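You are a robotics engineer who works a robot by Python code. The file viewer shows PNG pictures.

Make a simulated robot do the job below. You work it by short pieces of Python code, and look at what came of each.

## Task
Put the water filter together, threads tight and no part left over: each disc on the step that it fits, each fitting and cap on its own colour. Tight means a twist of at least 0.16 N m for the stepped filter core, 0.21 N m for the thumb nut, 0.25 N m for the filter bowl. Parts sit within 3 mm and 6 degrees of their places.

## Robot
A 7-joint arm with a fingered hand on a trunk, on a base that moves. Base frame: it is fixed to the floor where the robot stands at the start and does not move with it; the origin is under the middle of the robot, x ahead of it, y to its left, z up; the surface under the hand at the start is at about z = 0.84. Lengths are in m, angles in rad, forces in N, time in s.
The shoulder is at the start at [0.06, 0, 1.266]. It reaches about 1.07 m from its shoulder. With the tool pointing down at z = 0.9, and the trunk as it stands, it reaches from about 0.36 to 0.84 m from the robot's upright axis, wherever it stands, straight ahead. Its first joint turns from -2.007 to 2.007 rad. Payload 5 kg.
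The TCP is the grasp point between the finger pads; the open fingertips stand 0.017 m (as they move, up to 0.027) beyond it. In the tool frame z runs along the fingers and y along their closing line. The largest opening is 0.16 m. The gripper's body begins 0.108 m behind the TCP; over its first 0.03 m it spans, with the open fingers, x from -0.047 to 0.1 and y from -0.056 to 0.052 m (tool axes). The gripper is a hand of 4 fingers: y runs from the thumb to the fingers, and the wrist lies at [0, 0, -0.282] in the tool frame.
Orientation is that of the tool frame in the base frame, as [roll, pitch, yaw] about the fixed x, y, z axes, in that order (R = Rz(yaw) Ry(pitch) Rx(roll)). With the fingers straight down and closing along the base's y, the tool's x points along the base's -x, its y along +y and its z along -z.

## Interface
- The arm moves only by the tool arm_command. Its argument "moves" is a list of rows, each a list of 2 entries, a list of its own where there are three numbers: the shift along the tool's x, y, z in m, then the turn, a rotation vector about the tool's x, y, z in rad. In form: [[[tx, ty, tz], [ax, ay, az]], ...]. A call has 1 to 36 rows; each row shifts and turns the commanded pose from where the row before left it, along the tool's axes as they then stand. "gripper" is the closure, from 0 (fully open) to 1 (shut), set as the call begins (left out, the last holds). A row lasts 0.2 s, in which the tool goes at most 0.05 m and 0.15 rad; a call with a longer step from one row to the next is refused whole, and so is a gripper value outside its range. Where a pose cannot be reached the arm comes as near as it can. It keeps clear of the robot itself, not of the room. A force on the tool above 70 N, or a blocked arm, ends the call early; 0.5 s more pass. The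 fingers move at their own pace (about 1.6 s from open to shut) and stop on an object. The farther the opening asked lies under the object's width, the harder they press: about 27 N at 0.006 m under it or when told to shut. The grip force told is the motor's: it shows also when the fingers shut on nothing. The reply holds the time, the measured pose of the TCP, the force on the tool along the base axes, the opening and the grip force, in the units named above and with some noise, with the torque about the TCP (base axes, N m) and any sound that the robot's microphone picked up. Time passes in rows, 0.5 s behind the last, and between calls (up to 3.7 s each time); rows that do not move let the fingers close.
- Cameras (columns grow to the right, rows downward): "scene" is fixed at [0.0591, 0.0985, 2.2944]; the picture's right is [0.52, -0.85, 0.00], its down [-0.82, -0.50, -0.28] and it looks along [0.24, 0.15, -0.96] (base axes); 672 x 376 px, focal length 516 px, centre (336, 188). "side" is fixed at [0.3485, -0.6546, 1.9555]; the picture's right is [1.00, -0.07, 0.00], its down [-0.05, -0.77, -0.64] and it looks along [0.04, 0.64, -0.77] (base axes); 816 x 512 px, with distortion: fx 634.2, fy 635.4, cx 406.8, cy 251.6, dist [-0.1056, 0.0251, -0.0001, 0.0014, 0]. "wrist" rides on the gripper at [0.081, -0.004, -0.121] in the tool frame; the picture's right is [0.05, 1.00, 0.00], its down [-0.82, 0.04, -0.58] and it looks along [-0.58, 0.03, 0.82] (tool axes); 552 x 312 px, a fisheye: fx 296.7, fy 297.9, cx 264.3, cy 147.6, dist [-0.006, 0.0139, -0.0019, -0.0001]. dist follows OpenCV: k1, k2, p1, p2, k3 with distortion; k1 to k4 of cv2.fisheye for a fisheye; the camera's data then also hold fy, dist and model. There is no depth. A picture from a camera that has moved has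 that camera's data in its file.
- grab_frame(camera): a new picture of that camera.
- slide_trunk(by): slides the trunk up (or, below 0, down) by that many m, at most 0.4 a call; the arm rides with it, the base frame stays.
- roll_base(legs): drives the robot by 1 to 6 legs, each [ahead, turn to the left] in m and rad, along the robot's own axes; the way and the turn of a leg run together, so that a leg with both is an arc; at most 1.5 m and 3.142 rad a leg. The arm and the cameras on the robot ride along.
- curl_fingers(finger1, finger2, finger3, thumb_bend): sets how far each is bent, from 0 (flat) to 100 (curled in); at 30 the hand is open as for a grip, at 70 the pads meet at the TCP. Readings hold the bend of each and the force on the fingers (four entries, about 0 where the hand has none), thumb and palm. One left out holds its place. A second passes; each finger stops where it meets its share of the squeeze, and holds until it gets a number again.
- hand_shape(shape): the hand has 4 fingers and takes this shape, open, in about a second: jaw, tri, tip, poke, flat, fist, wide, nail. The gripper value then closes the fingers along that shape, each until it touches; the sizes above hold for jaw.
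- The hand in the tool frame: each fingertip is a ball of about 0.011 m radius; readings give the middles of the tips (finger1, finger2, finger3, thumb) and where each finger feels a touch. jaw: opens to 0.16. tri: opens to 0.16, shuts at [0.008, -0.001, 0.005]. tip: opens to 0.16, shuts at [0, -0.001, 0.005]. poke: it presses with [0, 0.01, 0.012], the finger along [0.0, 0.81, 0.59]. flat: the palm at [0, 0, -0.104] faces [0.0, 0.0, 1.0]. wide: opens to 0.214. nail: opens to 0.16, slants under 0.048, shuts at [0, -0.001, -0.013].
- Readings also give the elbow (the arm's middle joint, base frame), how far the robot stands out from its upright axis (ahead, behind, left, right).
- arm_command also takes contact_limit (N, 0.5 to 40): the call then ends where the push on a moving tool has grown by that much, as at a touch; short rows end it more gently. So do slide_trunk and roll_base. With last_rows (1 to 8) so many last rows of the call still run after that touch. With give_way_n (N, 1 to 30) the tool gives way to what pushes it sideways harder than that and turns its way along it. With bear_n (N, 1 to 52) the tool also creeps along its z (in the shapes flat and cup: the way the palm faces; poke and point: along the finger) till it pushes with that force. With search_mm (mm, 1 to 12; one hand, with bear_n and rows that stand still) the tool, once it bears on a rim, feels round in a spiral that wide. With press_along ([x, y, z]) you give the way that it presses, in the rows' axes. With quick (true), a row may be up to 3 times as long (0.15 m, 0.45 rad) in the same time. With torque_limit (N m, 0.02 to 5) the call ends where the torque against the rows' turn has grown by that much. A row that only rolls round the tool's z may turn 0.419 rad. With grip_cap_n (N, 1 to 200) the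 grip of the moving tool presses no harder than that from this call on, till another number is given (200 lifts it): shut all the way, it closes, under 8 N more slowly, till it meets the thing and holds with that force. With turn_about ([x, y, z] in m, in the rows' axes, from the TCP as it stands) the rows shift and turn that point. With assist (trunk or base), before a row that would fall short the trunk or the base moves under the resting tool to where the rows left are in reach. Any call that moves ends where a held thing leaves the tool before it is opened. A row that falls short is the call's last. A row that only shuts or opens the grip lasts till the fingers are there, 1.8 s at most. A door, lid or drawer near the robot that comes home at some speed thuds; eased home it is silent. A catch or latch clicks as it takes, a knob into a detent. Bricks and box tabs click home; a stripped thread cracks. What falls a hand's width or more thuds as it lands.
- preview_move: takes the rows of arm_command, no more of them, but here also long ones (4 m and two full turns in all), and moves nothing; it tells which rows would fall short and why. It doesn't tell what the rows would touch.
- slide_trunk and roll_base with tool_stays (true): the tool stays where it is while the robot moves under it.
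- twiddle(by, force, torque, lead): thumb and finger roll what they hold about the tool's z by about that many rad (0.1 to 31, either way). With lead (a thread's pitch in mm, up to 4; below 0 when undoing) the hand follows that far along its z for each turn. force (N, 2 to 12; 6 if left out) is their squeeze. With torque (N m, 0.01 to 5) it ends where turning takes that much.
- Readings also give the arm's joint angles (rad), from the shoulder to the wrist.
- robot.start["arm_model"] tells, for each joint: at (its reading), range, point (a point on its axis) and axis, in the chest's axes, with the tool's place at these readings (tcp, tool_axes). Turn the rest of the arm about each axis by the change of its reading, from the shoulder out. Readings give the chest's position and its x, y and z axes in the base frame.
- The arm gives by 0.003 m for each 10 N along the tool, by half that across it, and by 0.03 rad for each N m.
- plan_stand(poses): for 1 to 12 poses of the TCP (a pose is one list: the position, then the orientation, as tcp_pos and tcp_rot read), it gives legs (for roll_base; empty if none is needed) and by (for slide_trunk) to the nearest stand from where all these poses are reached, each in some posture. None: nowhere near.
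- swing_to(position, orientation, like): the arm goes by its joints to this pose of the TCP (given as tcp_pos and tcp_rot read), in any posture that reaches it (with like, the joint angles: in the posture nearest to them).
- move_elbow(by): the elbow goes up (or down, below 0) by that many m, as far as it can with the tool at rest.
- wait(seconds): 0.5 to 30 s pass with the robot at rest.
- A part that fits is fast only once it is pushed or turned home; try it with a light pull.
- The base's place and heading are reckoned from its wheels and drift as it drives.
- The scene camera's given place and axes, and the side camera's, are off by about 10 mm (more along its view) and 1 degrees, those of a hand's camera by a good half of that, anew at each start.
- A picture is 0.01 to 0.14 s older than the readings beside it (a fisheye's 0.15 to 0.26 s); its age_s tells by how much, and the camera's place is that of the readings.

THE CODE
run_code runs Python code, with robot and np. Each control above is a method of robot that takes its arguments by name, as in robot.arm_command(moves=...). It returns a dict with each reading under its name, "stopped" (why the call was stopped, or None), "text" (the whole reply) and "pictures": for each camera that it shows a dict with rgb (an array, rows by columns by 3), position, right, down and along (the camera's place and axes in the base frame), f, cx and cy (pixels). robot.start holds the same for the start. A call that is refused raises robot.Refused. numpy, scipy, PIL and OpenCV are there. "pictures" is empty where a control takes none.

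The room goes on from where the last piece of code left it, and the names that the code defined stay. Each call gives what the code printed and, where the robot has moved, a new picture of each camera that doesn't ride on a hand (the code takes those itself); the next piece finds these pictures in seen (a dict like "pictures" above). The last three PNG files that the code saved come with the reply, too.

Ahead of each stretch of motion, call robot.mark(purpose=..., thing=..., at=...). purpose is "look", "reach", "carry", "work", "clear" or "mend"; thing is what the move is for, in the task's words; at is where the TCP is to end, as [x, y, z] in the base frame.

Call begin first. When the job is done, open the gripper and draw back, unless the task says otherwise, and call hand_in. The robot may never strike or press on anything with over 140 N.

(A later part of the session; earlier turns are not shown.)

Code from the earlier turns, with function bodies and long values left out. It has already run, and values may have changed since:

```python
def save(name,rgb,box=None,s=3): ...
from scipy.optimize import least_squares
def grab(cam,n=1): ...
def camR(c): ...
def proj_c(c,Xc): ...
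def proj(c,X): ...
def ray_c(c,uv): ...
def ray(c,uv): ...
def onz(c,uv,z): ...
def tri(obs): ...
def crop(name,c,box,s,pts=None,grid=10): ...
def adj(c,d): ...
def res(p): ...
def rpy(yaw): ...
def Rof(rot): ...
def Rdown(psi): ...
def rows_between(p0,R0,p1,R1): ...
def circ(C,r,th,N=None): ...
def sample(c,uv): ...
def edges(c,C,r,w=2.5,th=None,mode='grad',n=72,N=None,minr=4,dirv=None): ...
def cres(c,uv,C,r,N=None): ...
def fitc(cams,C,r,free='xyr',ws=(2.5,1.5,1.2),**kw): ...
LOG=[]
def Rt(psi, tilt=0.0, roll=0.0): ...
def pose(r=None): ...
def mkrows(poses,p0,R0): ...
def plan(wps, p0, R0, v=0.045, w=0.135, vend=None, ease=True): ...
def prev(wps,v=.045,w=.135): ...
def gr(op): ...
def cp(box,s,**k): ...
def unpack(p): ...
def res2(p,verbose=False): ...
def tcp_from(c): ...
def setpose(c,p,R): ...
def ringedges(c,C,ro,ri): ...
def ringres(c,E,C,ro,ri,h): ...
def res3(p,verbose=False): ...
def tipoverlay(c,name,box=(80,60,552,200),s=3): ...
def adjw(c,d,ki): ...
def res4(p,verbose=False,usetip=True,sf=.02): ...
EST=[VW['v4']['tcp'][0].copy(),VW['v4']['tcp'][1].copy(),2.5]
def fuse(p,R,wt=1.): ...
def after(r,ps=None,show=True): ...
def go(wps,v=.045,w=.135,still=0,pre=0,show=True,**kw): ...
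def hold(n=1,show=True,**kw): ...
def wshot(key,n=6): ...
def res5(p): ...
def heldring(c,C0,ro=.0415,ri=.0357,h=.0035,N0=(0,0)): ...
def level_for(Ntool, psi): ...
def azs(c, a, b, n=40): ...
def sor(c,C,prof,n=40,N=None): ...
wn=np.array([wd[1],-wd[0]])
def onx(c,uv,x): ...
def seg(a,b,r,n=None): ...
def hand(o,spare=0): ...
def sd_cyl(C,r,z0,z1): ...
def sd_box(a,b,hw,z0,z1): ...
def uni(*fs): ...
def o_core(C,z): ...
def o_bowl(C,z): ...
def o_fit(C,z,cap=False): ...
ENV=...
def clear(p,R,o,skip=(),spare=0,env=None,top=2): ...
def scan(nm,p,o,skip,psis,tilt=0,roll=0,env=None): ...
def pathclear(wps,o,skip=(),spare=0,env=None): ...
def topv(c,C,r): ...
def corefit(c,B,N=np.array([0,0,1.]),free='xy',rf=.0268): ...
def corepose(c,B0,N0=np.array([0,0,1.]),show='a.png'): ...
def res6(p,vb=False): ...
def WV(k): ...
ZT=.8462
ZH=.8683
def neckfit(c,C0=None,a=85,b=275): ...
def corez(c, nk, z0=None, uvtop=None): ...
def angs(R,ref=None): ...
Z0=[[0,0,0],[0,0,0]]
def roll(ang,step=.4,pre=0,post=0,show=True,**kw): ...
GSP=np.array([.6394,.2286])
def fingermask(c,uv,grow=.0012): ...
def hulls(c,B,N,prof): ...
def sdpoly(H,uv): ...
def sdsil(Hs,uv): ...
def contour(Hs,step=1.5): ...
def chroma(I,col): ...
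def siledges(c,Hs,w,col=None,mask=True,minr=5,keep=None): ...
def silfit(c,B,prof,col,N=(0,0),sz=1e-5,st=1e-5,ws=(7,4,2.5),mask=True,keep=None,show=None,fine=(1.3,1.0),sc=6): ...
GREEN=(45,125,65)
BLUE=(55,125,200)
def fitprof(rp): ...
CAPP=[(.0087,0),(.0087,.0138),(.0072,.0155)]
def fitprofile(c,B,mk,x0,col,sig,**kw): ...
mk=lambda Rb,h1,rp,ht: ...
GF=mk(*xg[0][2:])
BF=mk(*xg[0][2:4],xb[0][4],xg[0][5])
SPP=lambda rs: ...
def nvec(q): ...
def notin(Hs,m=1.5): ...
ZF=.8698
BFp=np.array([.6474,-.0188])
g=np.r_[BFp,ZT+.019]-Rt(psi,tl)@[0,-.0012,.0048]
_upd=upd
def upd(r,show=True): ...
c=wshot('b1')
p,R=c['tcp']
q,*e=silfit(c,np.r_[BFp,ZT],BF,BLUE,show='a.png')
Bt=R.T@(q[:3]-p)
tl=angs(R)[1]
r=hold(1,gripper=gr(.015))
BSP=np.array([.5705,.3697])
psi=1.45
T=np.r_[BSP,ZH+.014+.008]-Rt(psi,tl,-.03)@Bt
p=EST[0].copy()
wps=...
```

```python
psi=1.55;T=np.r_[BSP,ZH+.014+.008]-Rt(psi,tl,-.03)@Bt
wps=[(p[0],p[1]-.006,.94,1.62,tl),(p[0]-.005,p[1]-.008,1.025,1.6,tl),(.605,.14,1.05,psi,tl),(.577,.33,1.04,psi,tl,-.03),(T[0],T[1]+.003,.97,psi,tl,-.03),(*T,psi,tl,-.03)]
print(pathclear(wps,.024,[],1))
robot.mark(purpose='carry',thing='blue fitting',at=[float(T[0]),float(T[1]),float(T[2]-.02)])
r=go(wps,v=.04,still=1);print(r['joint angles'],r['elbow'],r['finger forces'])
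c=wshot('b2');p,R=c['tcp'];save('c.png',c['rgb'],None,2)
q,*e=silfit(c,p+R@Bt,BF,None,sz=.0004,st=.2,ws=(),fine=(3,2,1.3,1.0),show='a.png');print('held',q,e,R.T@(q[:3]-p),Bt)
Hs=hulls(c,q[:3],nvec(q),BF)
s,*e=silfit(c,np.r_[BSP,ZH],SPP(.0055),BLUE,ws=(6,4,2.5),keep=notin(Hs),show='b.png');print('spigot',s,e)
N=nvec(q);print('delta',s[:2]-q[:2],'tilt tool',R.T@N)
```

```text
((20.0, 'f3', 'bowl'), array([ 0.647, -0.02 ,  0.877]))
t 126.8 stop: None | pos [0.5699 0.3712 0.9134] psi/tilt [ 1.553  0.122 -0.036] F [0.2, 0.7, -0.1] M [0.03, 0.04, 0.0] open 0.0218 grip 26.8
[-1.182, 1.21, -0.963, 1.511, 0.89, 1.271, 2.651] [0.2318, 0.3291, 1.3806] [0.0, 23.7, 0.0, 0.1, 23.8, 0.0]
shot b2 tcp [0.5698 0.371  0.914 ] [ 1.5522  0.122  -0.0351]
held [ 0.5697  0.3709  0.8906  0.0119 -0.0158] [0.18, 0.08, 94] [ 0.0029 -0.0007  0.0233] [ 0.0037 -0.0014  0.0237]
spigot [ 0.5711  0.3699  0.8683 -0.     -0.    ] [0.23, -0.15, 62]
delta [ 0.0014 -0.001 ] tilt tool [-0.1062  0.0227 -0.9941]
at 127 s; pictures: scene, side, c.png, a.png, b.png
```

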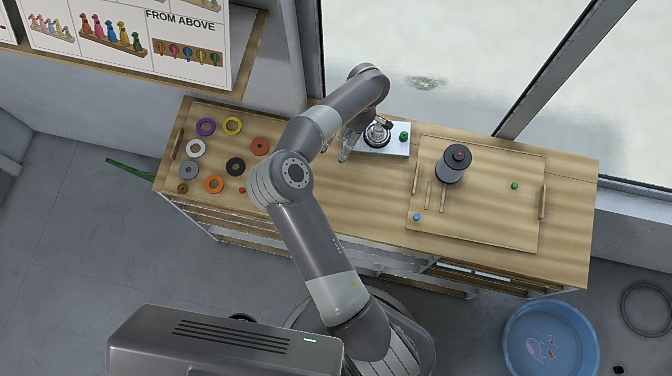

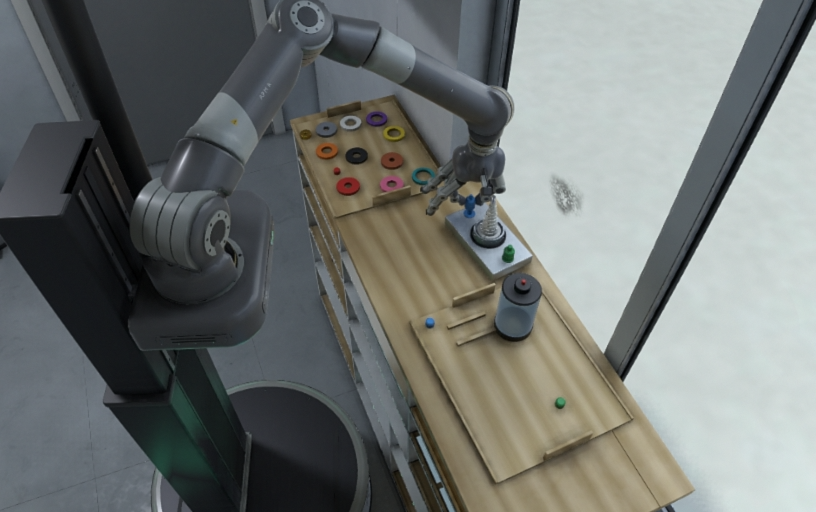

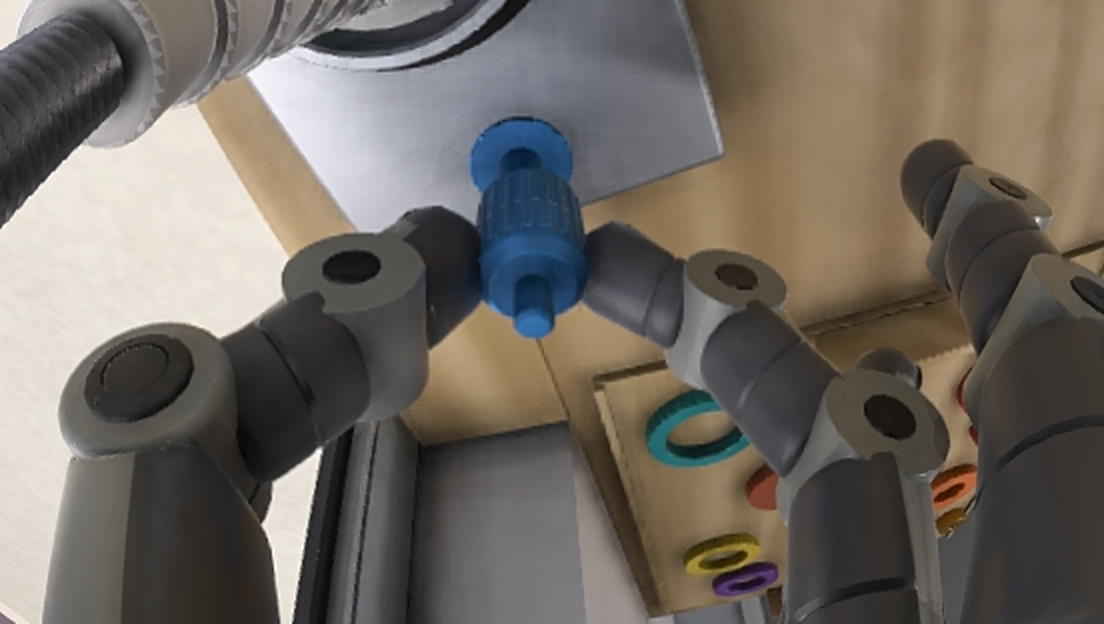

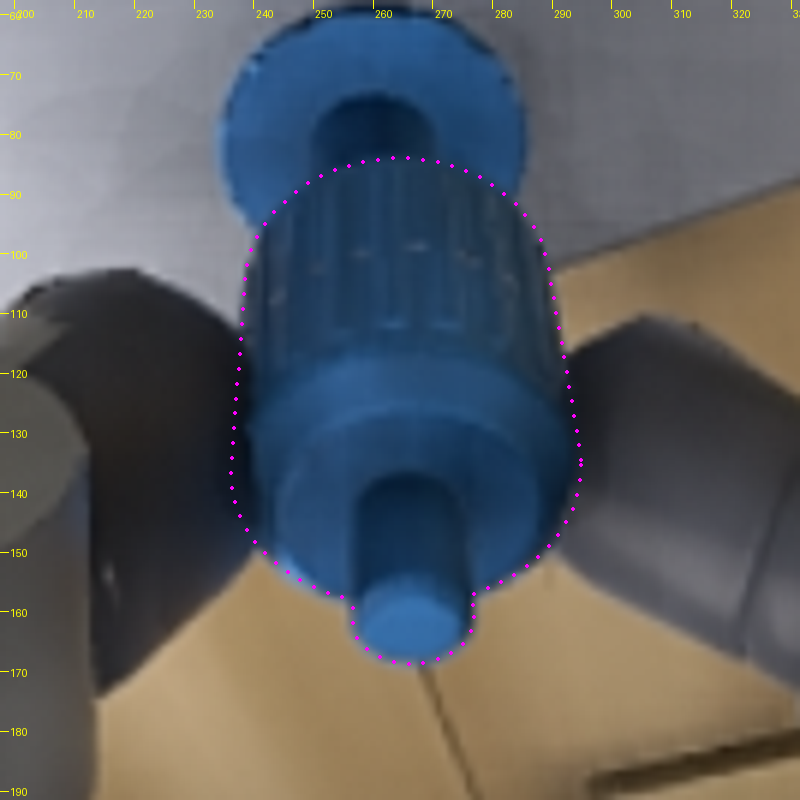

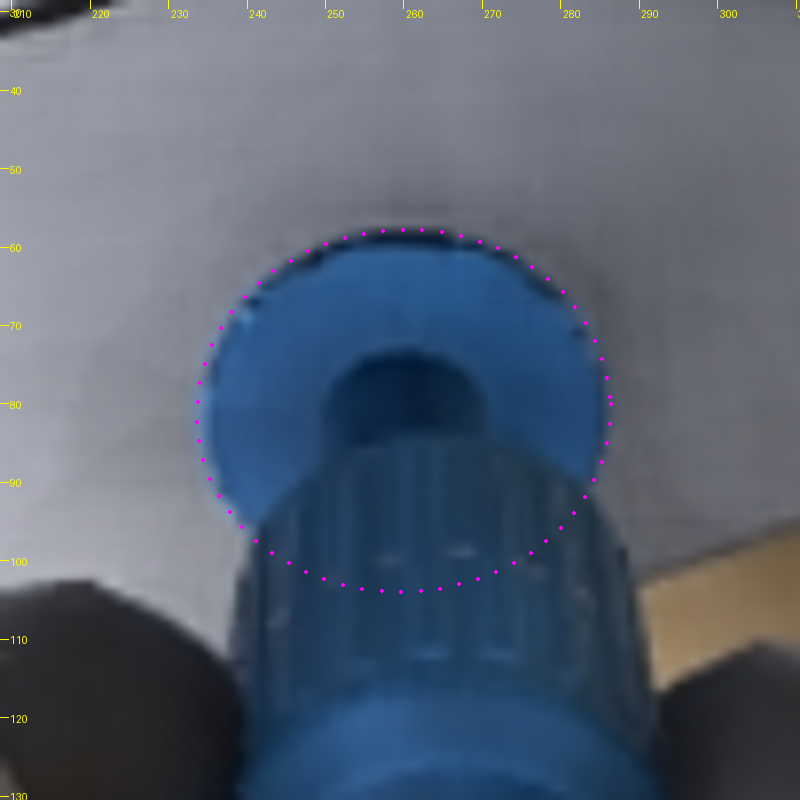

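```python
Nt=R.T@N;Bt=R.T@(q[:3]-p);psi=angs(R)[0];tl,rl=level_for(Nt,psi);print(tl,rl)
T=np.r_[s[:2],ZH+.0155]-Rt(psi,tl,rl)@Bt
print(clear(T-[0,0,.015],Rt(psi,tl,rl),.024,['head'],1))
robot.mark(purpose='work',thing='blue fitting',at=[float(T[0]),float(T[1]),float(T[2]-.015)])
r=go([(*T,psi,tl,rl),(T[0],T[1],T[2]-.021,psi,tl,rl)],v=.003,w=.02,contact_limit=9)
print('foot z',(EST[0]+EST[1]@Bt))
c=wshot('b3');p,R=c['tcp'];crop('a.png',c,(215,50,315,185),6)
```

```text
0.10644288731166598 -0.02282665631251341
[(10.6, 'palm', 'core'), (15.5, 'cam', 'core')]
t 129.6 stop: stopped in row 11: the force on the tool changed by as much as was asked; the commanded pose now lies on the row's line, as far along as the tool got | pos [0.5714 0.37   0.8943] psi/tilt [ 1.546  0.105 -0.024] F [-1.1, 1.5, 4.0] M [0.02, 0.0, -0.04] open 0.0218 grip 27.3
   *** ['heard: snap']
foot z [0.5715 0.3696 0.8709]
shot b3 tcp [0.5711 0.3696 0.8941] [ 1.5462  0.1055 -0.0245]
at 130 s; pictures: scene, side, a.png
```

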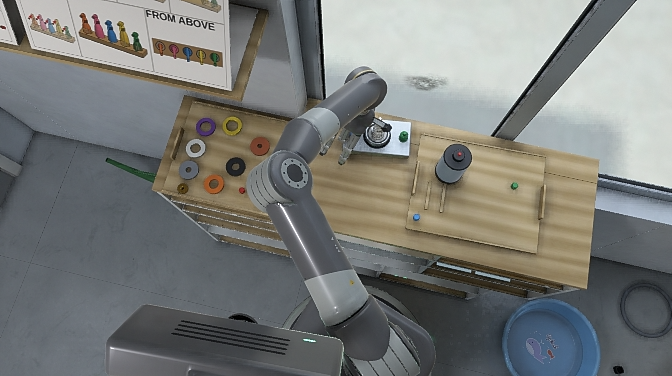

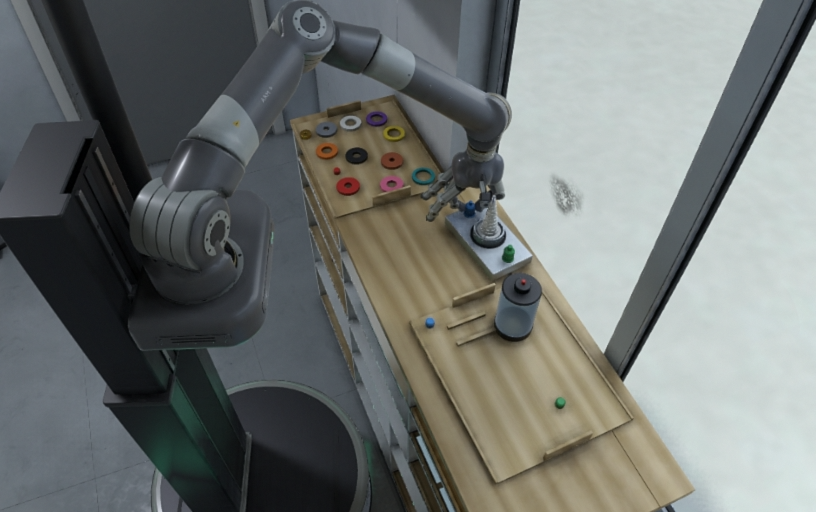

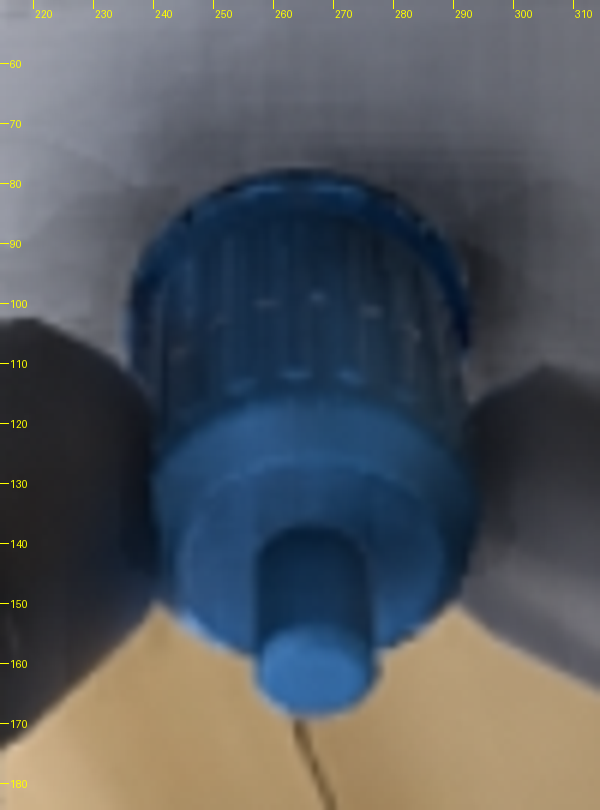

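```python
ZF=.8703;ENV['bfit']=o_fit(BSP,ZF);ENV['gfit']=o_fit(GSP,ZF)
GC=np.array([.6868,-.1207]);psi=1.55;rl=-.04;g=np.r_[GC,ZT+.0125]-Rt(psi,0,rl)@[0,-.001,.0042]
a=angs(R)
wps=[(p[0],p[1]+.003,.95,a[0],a[1]*.7,a[2]),(.572,.34,1.03,psi,0,rl),(.60,.15,1.045,psi,0,rl),(.66,-.05,1.025,psi,0,rl),(g[0],g[1],.93,psi,0,rl),(g[0],g[1],g[2]+.008,psi,0,rl)]
print(pathclear(wps,.034,['bfit','head','gcap']))
robot.mark(purpose='clear',thing='blue fitting',at=[float(p[0]),float(p[1]),.95])
r=hold(1,gripper=gr(.034))
robot.mark(purpose='reach',thing='green cap',at=[float(x) for x in g])
r=go(wps,v=.042)
c=wshot('gc1');p,R=c['tcp'];save('b.png',c['rgb'],None,2)
q,*e=silfit(c,np.r_[GC,ZT],CAPP,GREEN,show='a.png');print(q,e,R.T@(q[:3]+[0,0,.0125]-p))
mkc=lambda Rb,h:[(Rb,0),(Rb,h-.0016),(Rb-.0016,h)]
print(fitprofile(c,q[:3],mkc,[.0087,.0155],GREEN,[1,1]))
```

```text
((16.9, 'palm', 'core'), array([0.571, 0.371, 0.901]))
t 131.5 stop: None | pos [0.5715 0.3702 0.8941] psi/tilt [ 1.546  0.103 -0.022] F [0.5, -0.6, 0.4] M [0.01, -0.02, -0.02] open 0.0339 grip 0.1
t 135.8 stop: None | pos [ 0.6869 -0.122   0.8685] psi/tilt [ 1.555  0.004 -0.039] F [0.9, 0.6, 0.2] M [-0.03, 0.02, -0.01] open 0.0329 grip 0.0
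shot gc1 tcp [ 0.6869 -0.1216  0.869 ] [ 1.5537  0.0043 -0.0386]
[ 0.6863 -0.1197  0.8462  0.      0.    ] [0.23, 0.13, 61] [-0.0019  0.0002  0.0103]
(array([ 0.6858, -0.1193,  0.0093,  0.0143]), np.float64(0.15395324852880776))
at 136 s; pictures: scene, side, b.png, a.png
```

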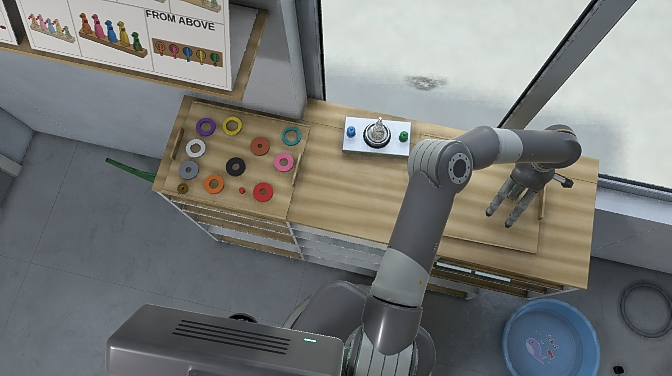

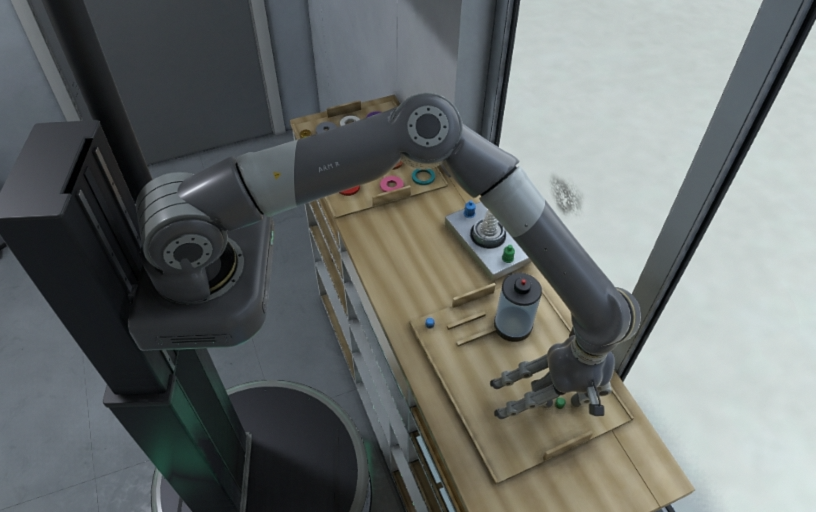

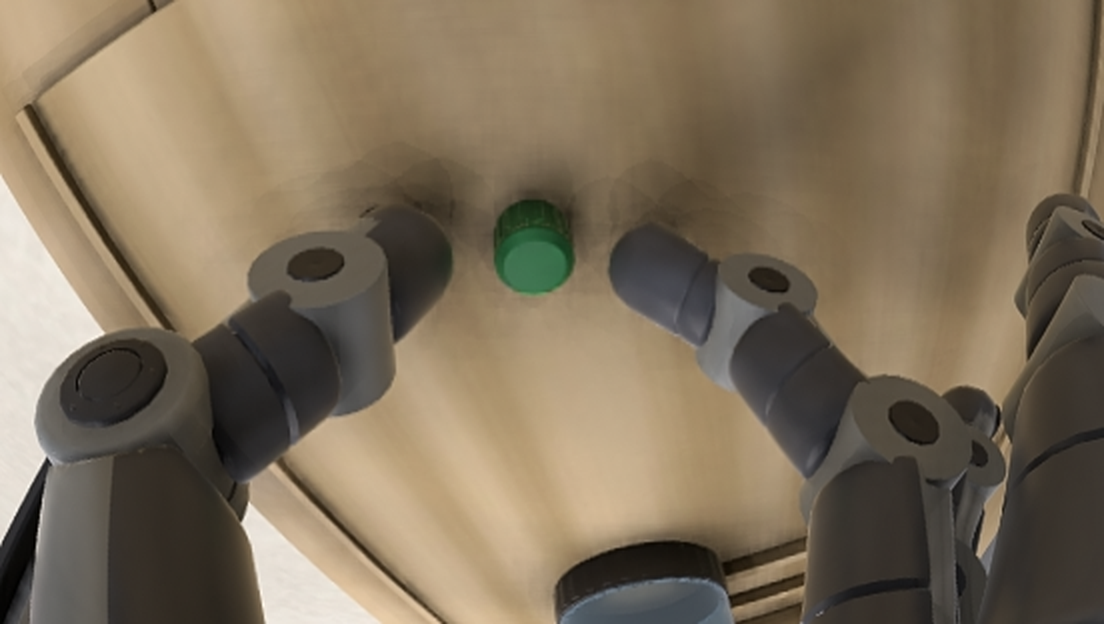

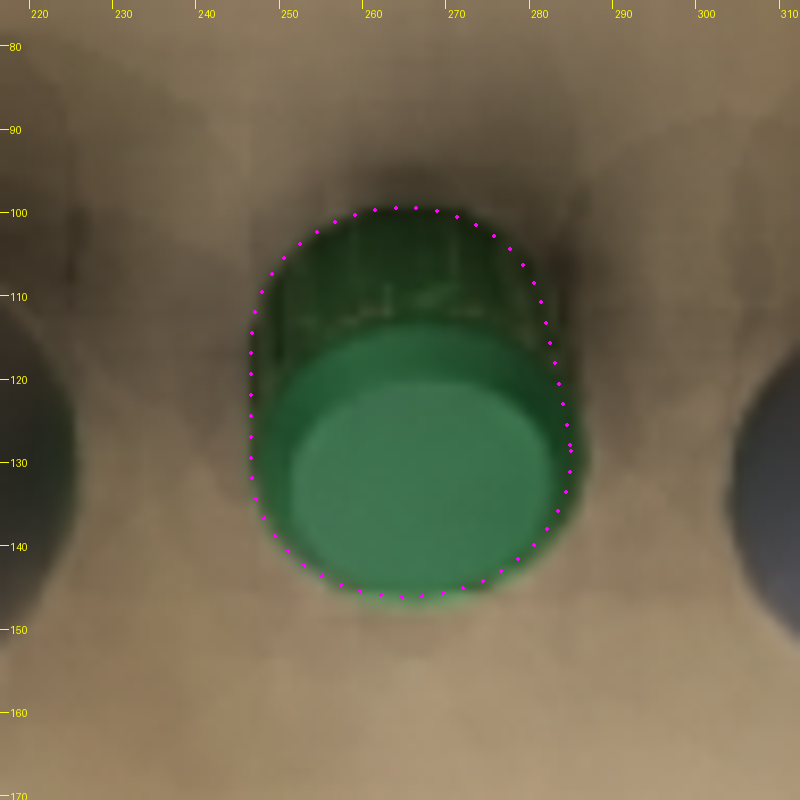

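```python
mkc=lambda Rb,h:[(Rb,0),(Rb,h-.0023),(Rb-.0022,h)]
x=fitprofile(c,q[:3],mkc,[.0092,.015],GREEN,[1,1]);print(x);CAPP=mkc(*x[0][2:])
g=np.r_[x[0][:2],ZT+.0125]-Rt(psi,0,rl)@[0,-.001,.0042]
r=go([(g[0],g[1],g[2]+.002,psi,0,rl),(g[0],g[1],g[2]-.004,psi,0,rl)],v=.002,contact_limit=1.5);print(r['finger forces'],r.get('touch'),r['fingertips'])
c=wshot('gc2');p,R=c['tcp'];q,*e=silfit(c,np.r_[x[0][:2],ZT],CAPP,GREEN,show='a.png');print(q,e,R.T@(q[:3]-p))
```

```text
(array([ 0.6858, -0.1192,  0.0093,  0.015 ]), np.float64(0.15325607452706436))
t 137.1 stop: stopped in row 4: the force on the tool changed by as much as was asked; the commanded pose now lies on the row's line, as far along as the tool got | pos [ 0.6857 -0.1189  0.8657] psi/tilt [ 1.557  0.001 -0.036] F [0.1, -0.8, 0.7] M [-0.01, 0.02, 0.01] open 0.0335 grip 0.2
[0.0, 0.0, 0.0, 0.0, 0.4, 0.0] [None, None, None, [0.0048, -0.0336, 0.019]] [[0.0295, 0.1234, -0.0141], [0.0003, 0.0281, 0.0061], [-0.0299, 0.1246, -0.0146], [0.0, -0.0301, 0.0044]]
shot gc2 tcp [ 0.6861 -0.1193  0.8653] [ 1.5557  0.002  -0.0363]
[ 0.6858 -0.1204  0.8462  0.     -0.    ] [0.27, -0.07, 89] [ 0.0011 -0.0004  0.0191]
at 137 s; pictures: scene, side, a.png
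```

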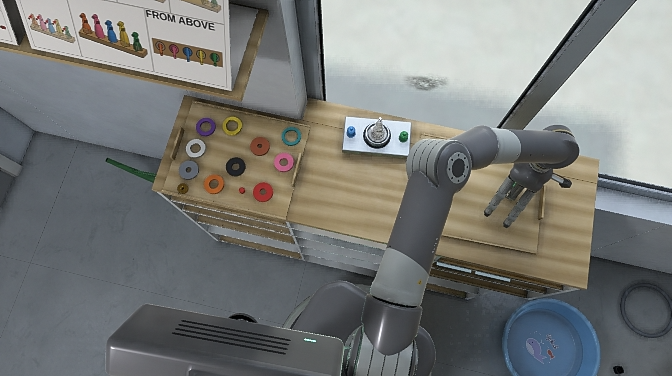

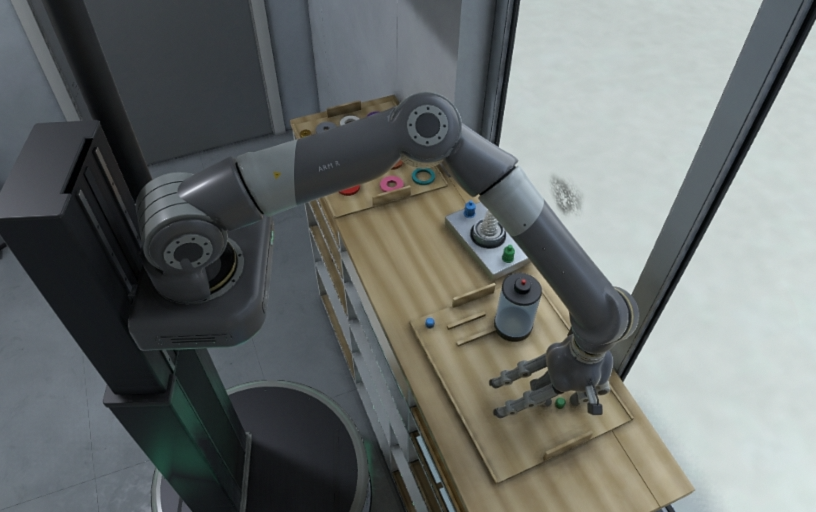

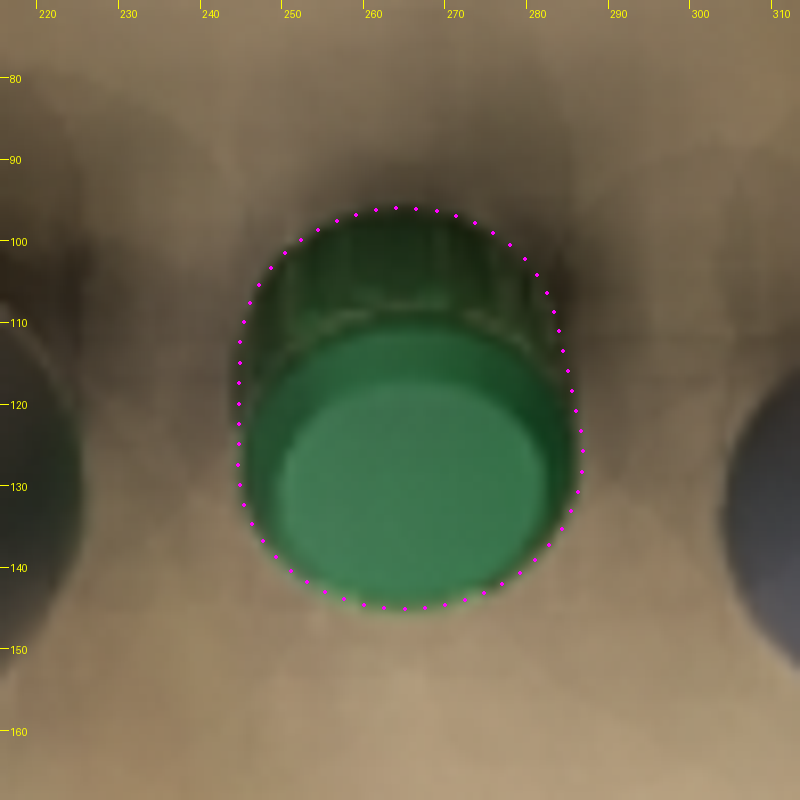

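```python
Bt=R.T@(q[:3]-p)
r=hold(1,gripper=gr(.010),grip_cap_n=14);print(r['finger forces'],r.get('touch'),r['fingertips'])
del ENV['gcap']
p=EST[0].copy()
robot.mark(purpose='carry',thing='green cap',at=[float(GSP[0]),float(GSP[1]),.917])
r=go([(p[0],p[1],p[2]+.03,psi,0,rl)],v=.012);print(r['finger forces'],r.get('touch'))
c=wshot('gc3');p,R=c['tcp'];q,*e=silfit(c,p+R@Bt,CAPP,GREEN,sz=.0005,st=.1,ws=(4,2.5),show='a.png');print(q,e,R.T@(q[:3]-p))
```

```text
t 138.6 stop: None | pos [ 0.6857 -0.119   0.866 ] psi/tilt [ 1.557  0.001 -0.036] F [-0.6, 0.0, 1.4] M [-0.03, 0.02, 0.0] open 0.0174 grip 14.7
[0.1, 10.6, 0.0, 0.1, 10.1, 0.0] [None, [-0.0005, 0.0081, 0.0072], None, [0.0004, -0.01, 0.0059]] [[0.0299, 0.1083, -0.0029], [-0.0003, 0.0139, 0.005], [-0.0294, 0.1082, -0.0031], [0.0004, -0.0201, 0.0026]]
t 139.8 stop: None | pos [ 0.6853 -0.1195  0.8969] psi/tilt [ 1.545 -0.002 -0.044] F [-0.1, -0.3, -0.8] M [0.0, -0.01, 0.0] open 0.0174 grip 14.0
[0.0, 8.9, 0.0, 0.1, 10.1, 0.0] [None, [0.0004, 0.0082, 0.0081], None, [-0.0002, -0.0107, 0.0044]]
shot gc3 tcp [ 0.6861 -0.1191  0.8962] [ 1.5441 -0.0013 -0.0435]
[ 0.6883 -0.1202  0.877  -0.0743 -0.079 ] [0.11, 0.0, 47] [ 0.001  -0.0031  0.0191]
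at 140 s; pictures: scene, side, a.png
```

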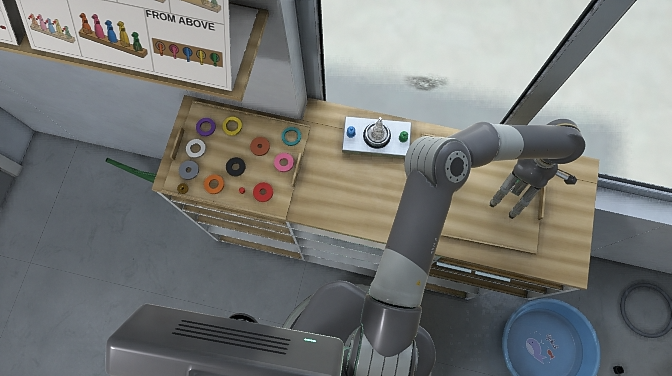

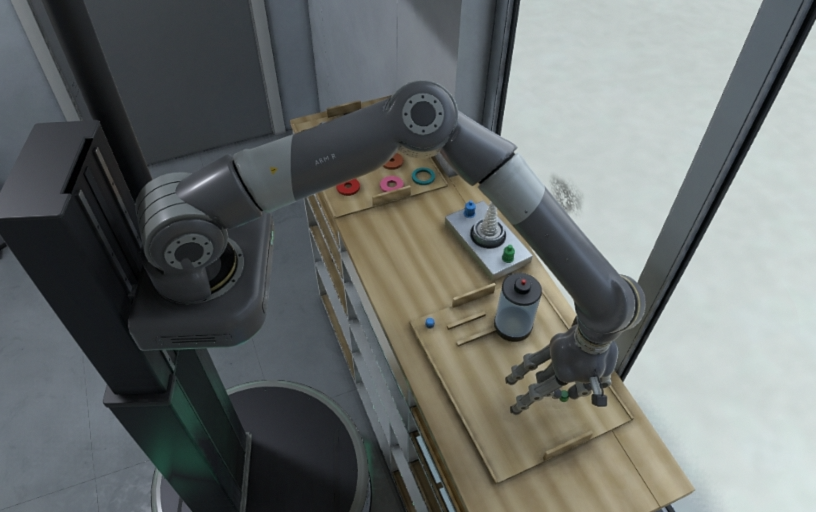

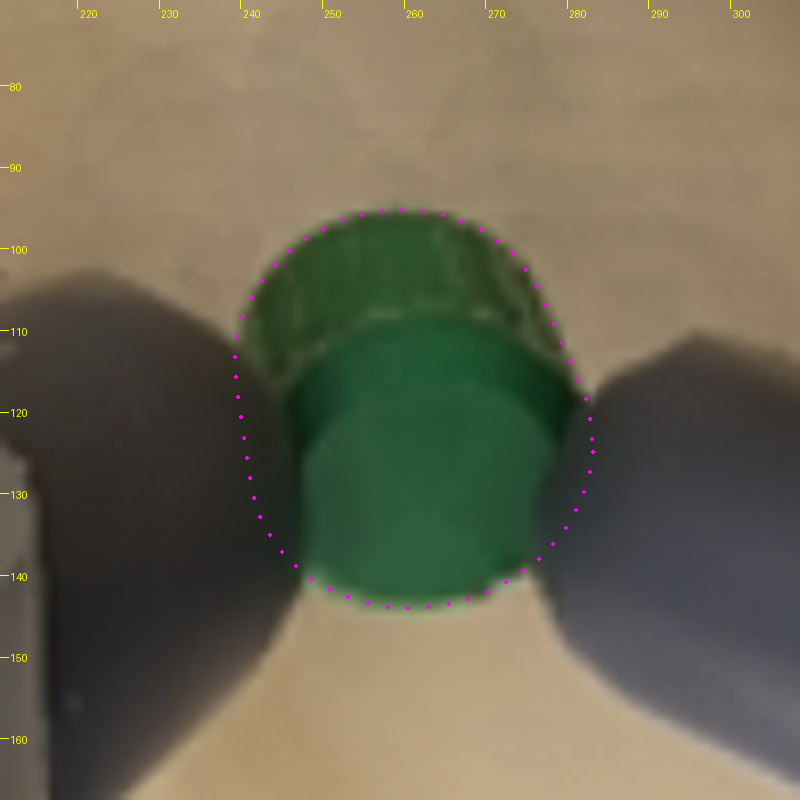

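```python
def partfit(c,B,prof,inner,N=(0,0),sz=.0005,st=.15,ws=(3,2,1.3,1.0),keep=None,show=None,sil=True,minr=3):
    q0=np.r_[B,N].astype(float);q=q0.copy();SC=np.array([1e-3,1e-3,1e-3,.02,.02])
    for w in ws:
        Nn=nvec(q);E=siledges(c,hulls(c,q[:3],Nn,prof),w,None,True,keep=keep) if sil else np.zeros((0,2));EI=[]
        for r_,h_,a0,a1 in inner:
            e=edges(c,q[:3]+Nn*h_,r_,min(w,2),azs(c,a0,a1,max(8,int((a1-a0)/6))),N=Nn,minr=minr)
            e=e[~fingermask(c,e)] if len(e) else e
            if keep is not None and len(e): e=e[keep(e,None)]
            EI.append(e)
        def f(x):
            qq=q0+x*SC;Nn=nvec(qq)
            return np.concatenate([sdsil(hulls(c,qq[:3],Nn,prof),E) if len(E) else np.zeros(0)]+[cres(c,e,qq[:3]+Nn*i[1],i[0],Nn) for e,i in zip(EI,inner)]+[[(qq[2]-q0[2])/sz*.5],(qq[3:]-q0[3:])/st*.5])
        def loss(z):
            r=np.array([np.log1p(z),1/(1+z),-1/(1+z)**2]);r[0,-3:]=z[-3:];r[1,-3:]=1;r[2,-3:]=0;return r
        def jac(x):
            f0=f(x);return np.array([(f(x+.03*e)-f0)/.03 for e in np.eye(5)]).T
        s=least_squares(f,(q-q0)/SC,jac,loss=loss,f_scale=max(.3,w/5),max_nfev=15);q=q0+s.x*SC
    if show:
        P=contour(hulls(c,q[:3],nvec(q),prof),2.5)[0];m=P.mean(0).astype(int);h=int(np.ptp(P,axis=0).max()/2+25)
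        P=np.concatenate([P]+[proj(c,circ(q[:3]+nvec(q)*h_,r_,azs(c,a0,a1,25),nvec(q))) for r_,h_,a0,a1 in inner])
        crop(show,c,(max(m[0]-h,0),max(m[1]-h,0),m[0]+h,m[1]+h),min(10,400/h),P)
    return q,round(float(np.median(abs(s.fun[:-3]))),2),len(E),[len(e) for e in EI]
c2=WV('gc2');q2=silfit(c2,np.r_[x[0][:2],ZT],CAPP,GREEN)[0]
tf=fitc([c2],q2[:3]+[0,0,.015],.0071,'zr',th=azs(c2,70,290),minr=2);ch=fitc([c2],q2[:3]+[0,0,.0125],.0093,'z',th=azs(c2,130,230),minr=2);print(tf[0][2]-ZT,tf[0][3],ch[0][2]-ZT)
CAPI=[(tf[0][3],tf[0][2]-ZT,70,290),(.0093,ch[0][2]-ZT,130,230)]
print('check',partfit(c2,q2[:3],CAPP,CAPI))
q,*e=partfit(c,q[:3],CAPP,CAPI,show='a.png');print(q,e);Bt=R.T@(q[:3]-p);Nt=R.T@nvec(q);psi=1.5;tl,rl=level_for(Nt,psi);print(Bt,tl,rl)
tl=np.clip(tl,-.04,.05);rl=np.clip(rl,-.09,0)
T=np.r_[.6394,.229,ZF+.039+.007]-Rt(psi,tl,rl)@Bt
wps=[(.675,-.09,.98,1.53,0,-.05),(.64,.05,1.045,psi,tl,rl),(T[0],T[1]-.02,1.02,psi,tl,rl),(T[0],T[1],.97,psi,tl,rl),(*T,psi,tl,rl)]
print(pathclear(wps,.018,['gfit'],1),clear(T-[0,0,.018],Rt(psi,tl,rl),.03,['gfit'],1))
```

```text
0.015554999162285643 0.007058018218976074 0.01426917216639656
check (array([ 0.6857, -0.1203,  0.846 ,  0.0113,  0.002 ]), 0.18, 89, [36, 14])
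[ 0.6884 -0.1202  0.8768 -0.0911 -0.0579] [0.13, 47, [3, 11]]
[ 0.0011 -0.0032  0.0193] -0.06125931388665064 -0.1327443073900653
((5.7, 'wrist', 'glass'), array([0.638, 0.231, 0.964])) [(5.7, 'wrist', 'glass'), (14.2, 'th', 'glass')]
at 140 s; pictures: a.png
```

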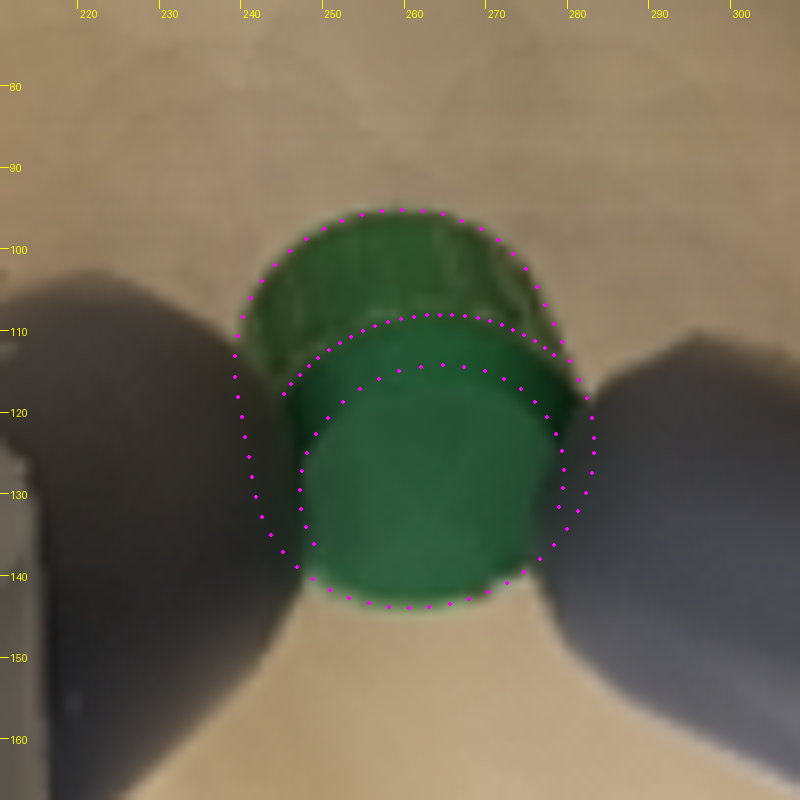

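```python
tl=-.03;rl=-.06
T=np.r_[.6394,.229,ZF+.039+.007]-Rt(psi,tl,rl)@Bt
wps=[(.675,-.09,.98,1.53,0,-.05),(.64,.05,1.045,psi,tl,rl),(T[0],T[1]-.02,1.02,psi,tl,rl),(T[0],T[1],.97,psi,tl,rl),(*T,psi,tl,rl)]
print(pathclear(wps,.018,['gfit'],1),clear(T-[0,0,.018],Rt(psi,tl,rl),.03,['gfit'],1))
r=go(wps,v=.04,still=1);print(r['finger forces'])
c=wshot('gc4');p,R=c['tcp'];save('c.png',c['rgb'],None,2)
N0=R@Nt;q,*e=partfit(c,p+R@Bt,CAPP,CAPI,N=N0[:2]/N0[2],st=.05,show='a.png');print('held',q,e,R.T@(q[:3]-p))
Hs=hulls(c,q[:3],nvec(q),CAPP)
GFI=[(.0094,.0267,100,260),(.0124,.0237,130,230)]
s,*e=partfit(c,np.r_[.6394,.229,ZF],[(.0143,-.002),(.0143,-.0005)]+GF,GFI,sz=1e-5,st=1e-5,keep=notin(Hs),ws=(4,3,2,1.3),show='b.png');print('fitting',s,e,'delta',s[:2]-q[:2])
```

```text
((15.2, 'wrist', 'glass'), array([0.638, 0.231, 0.964])) [(15.2, 'wrist', 'glass'), (16.4, 'th', 'glass')]
t 140.8 stop: stopped in row 3: the held thing left the tool; the commanded pose is now the measured one | pos [ 0.6834 -0.1083  0.9385] psi/tilt [ 1.538 -0.    -0.042] F [0.1, -0.2, -0.6] M [0.05, 0.01, 0.0] open 0.0083 grip 13.9
[0.1, 0.0, 0.0, 0.0, 0.0, 0.0]
shot gc4 tcp [ 0.6832 -0.1088  0.9382] [ 1.5354 -0.0009 -0.0408]
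numpy/_core/fromnumeric.py:3860: RuntimeWarning: Mean of empty slice.
  return _methods._mean(a, axis=axis, dtype=dtype,
numpy/_core/_methods.py:144: RuntimeWarning: invalid value encountered in scalar divide
  ret = ret.dtype.type(ret / rcount)
held [ 0.6855 -0.1099  0.9188 -0.0943 -0.0574] [nan, 0, [0, 0]] [ 0.0011 -0.0032  0.0193]
fitting [ 0.6396  0.2258  0.8703 -0.      0.    ] [0.24, 11, [0, 0]] delta [-0.0459  0.3357]
at 141 s; pictures: scene, side, c.png, a.png, b.png
```

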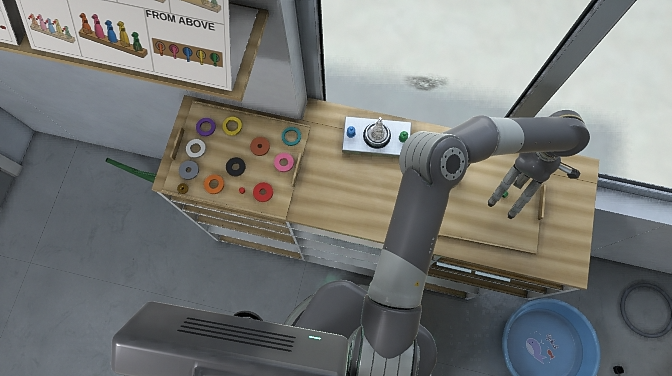

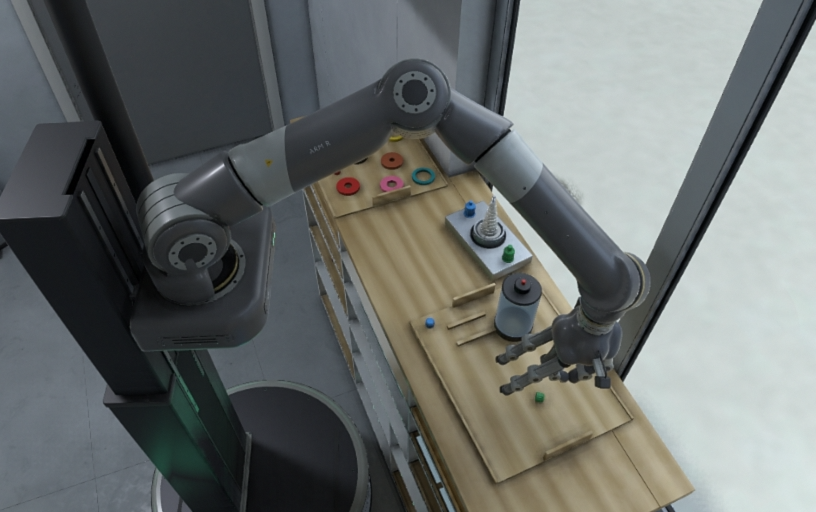

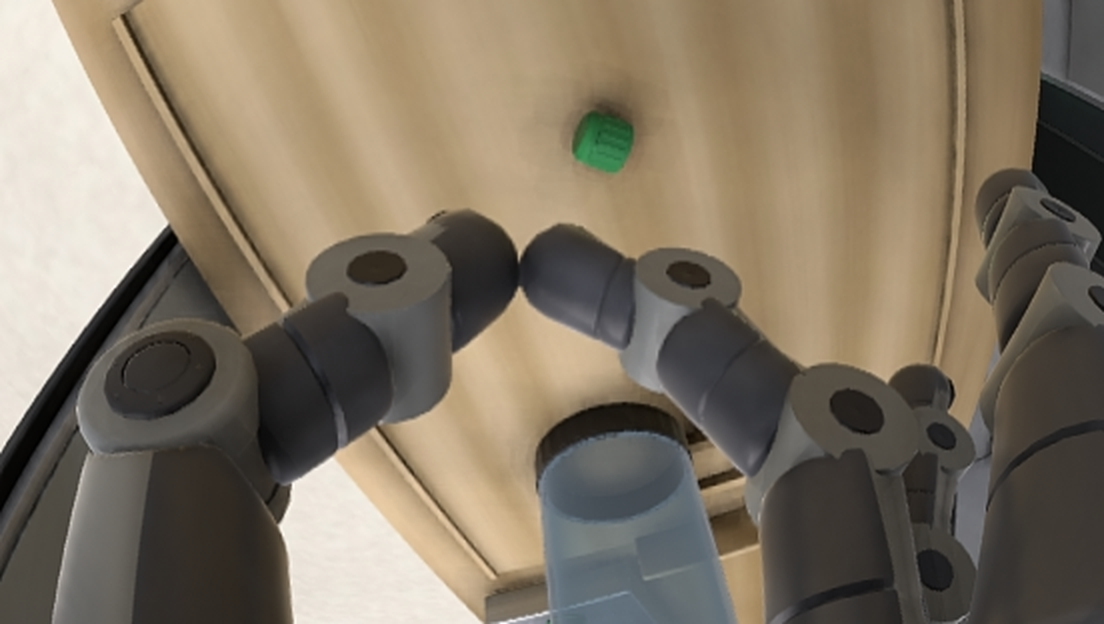

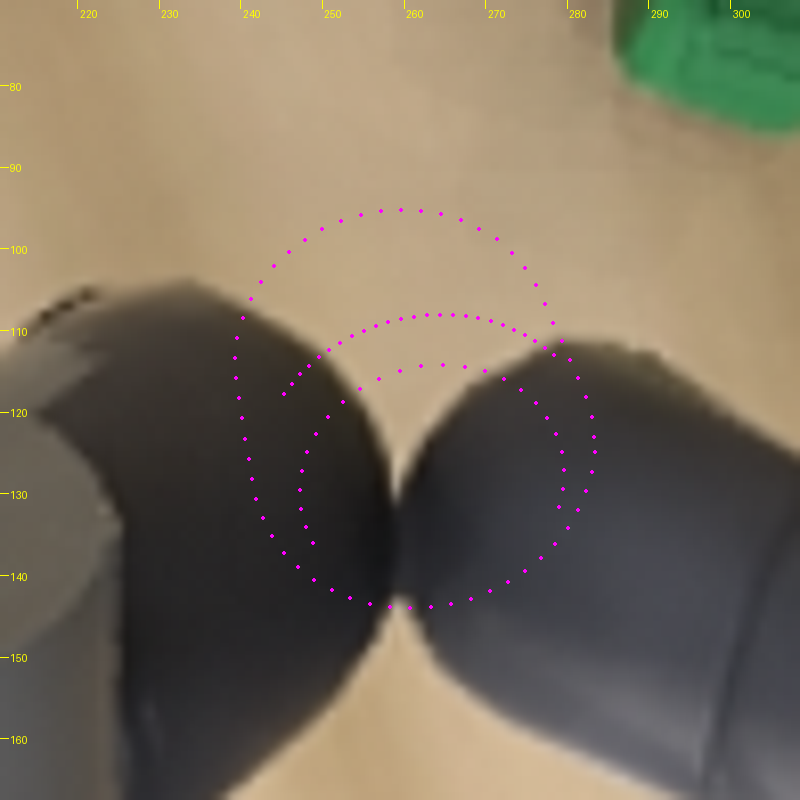

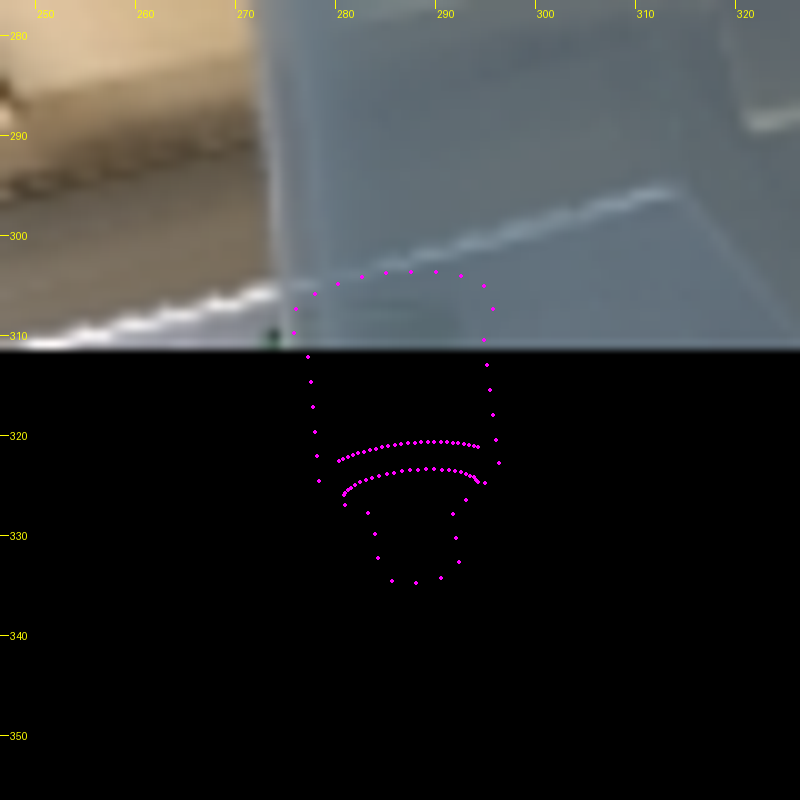

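```python
for l in LOG[-3:]: print(l['clock'],l['opening'],l['grasp_force'],l['fingertips'][1],l['fingertips'][3],l.get('touch'),l['finger forces'],l['bend'])
c=WV('gc4');crop('a.png',c,(270,40,335,100),14)
D=grab('side',10);S=grab('scene',10);crop('b.png',D,(520,380,560,415),20,grid=5)
C0=onz(c,(301.5,70.5),ZT+.0093);print(C0,C0[:2]@wn)
best=[]
for a in np.radians([-40,-20,0,20]):
    for it,w in enumerate((4,2.5,1.5,1.0)):
        if it==0: x=np.r_[C0[:2]*1e3,a*20]
        def Hx(x):
            N=np.array([np.cos(x[2]/20),np.sin(x[2]/20),0]);return hulls(c,np.r_[x[:2]*1e-3,ZT+.0093]-N*.0077,N,CAPP)
        E=siledges(c,Hx(x),w,GREEN if w>2 else None,False);f=lambda x:sdsil(Hx(x),E)
        s=least_squares(f,x,lambda y:np.array([(f(y+.03*e)-f(y))/.03 for e in np.eye(3)]).T,loss='cauchy',f_scale=.4,max_nfev=15);x=s.x
    print(x[:2],np.degrees(x[2]/20),s.cost/len(E),len(E));best.append((s.cost/len(E),x))
x=min(best,key=lambda b:b[0])[1];crop('c.png',c,(270,40,335,100),14,contour(Hx(x),1.5)[0])
```

```text
138.6 0.0174 14.7 [-0.0003, 0.0139, 0.005] [0.0004, -0.0201, 0.0026] [None, [-0.0005, 0.0081, 0.0072], None, [0.0004, -0.01, 0.0059]] [0.1, 10.6, 0.0, 0.1, 10.1, 0.0] [17.0, 68.0, 16.0, 66.0]
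139.8 0.0174 14.0 [-0.0003, 0.0139, 0.005] [0.0007, -0.0192, 0.0029] [None, [0.0004, 0.0082, 0.0081], None, [-0.0002, -0.0107, 0.0044]] [0.0, 8.9, 0.0, 0.1, 10.1, 0.0] [27.0, 68.0, 27.0, 66.0]
140.8 0.0083 13.9 [-0.0004, 0.0059, 0.0028] [0.0008, -0.0126, 0.002] None [0.1, 0.0, 0.0, 0.0, 0.0, 0.0] [10.0, 72.0, 10.0, 68.0]
[ 0.6542 -0.1081  0.8555] 0.5830932005746542
[ 655.4957 -108.7192] -21.939460350725277 0.03921958712461944 59
[ 655.496  -108.7215] -21.857849300637586 0.03810406519384361 59
[ 655.4978 -108.7206] -21.938096140022807 0.03902250751456039 59
[ 653.5476 -108.5504] 14.697483570254999 0.06072367032426586 26
at 141 s; pictures: a.png, b.png, c.png
```

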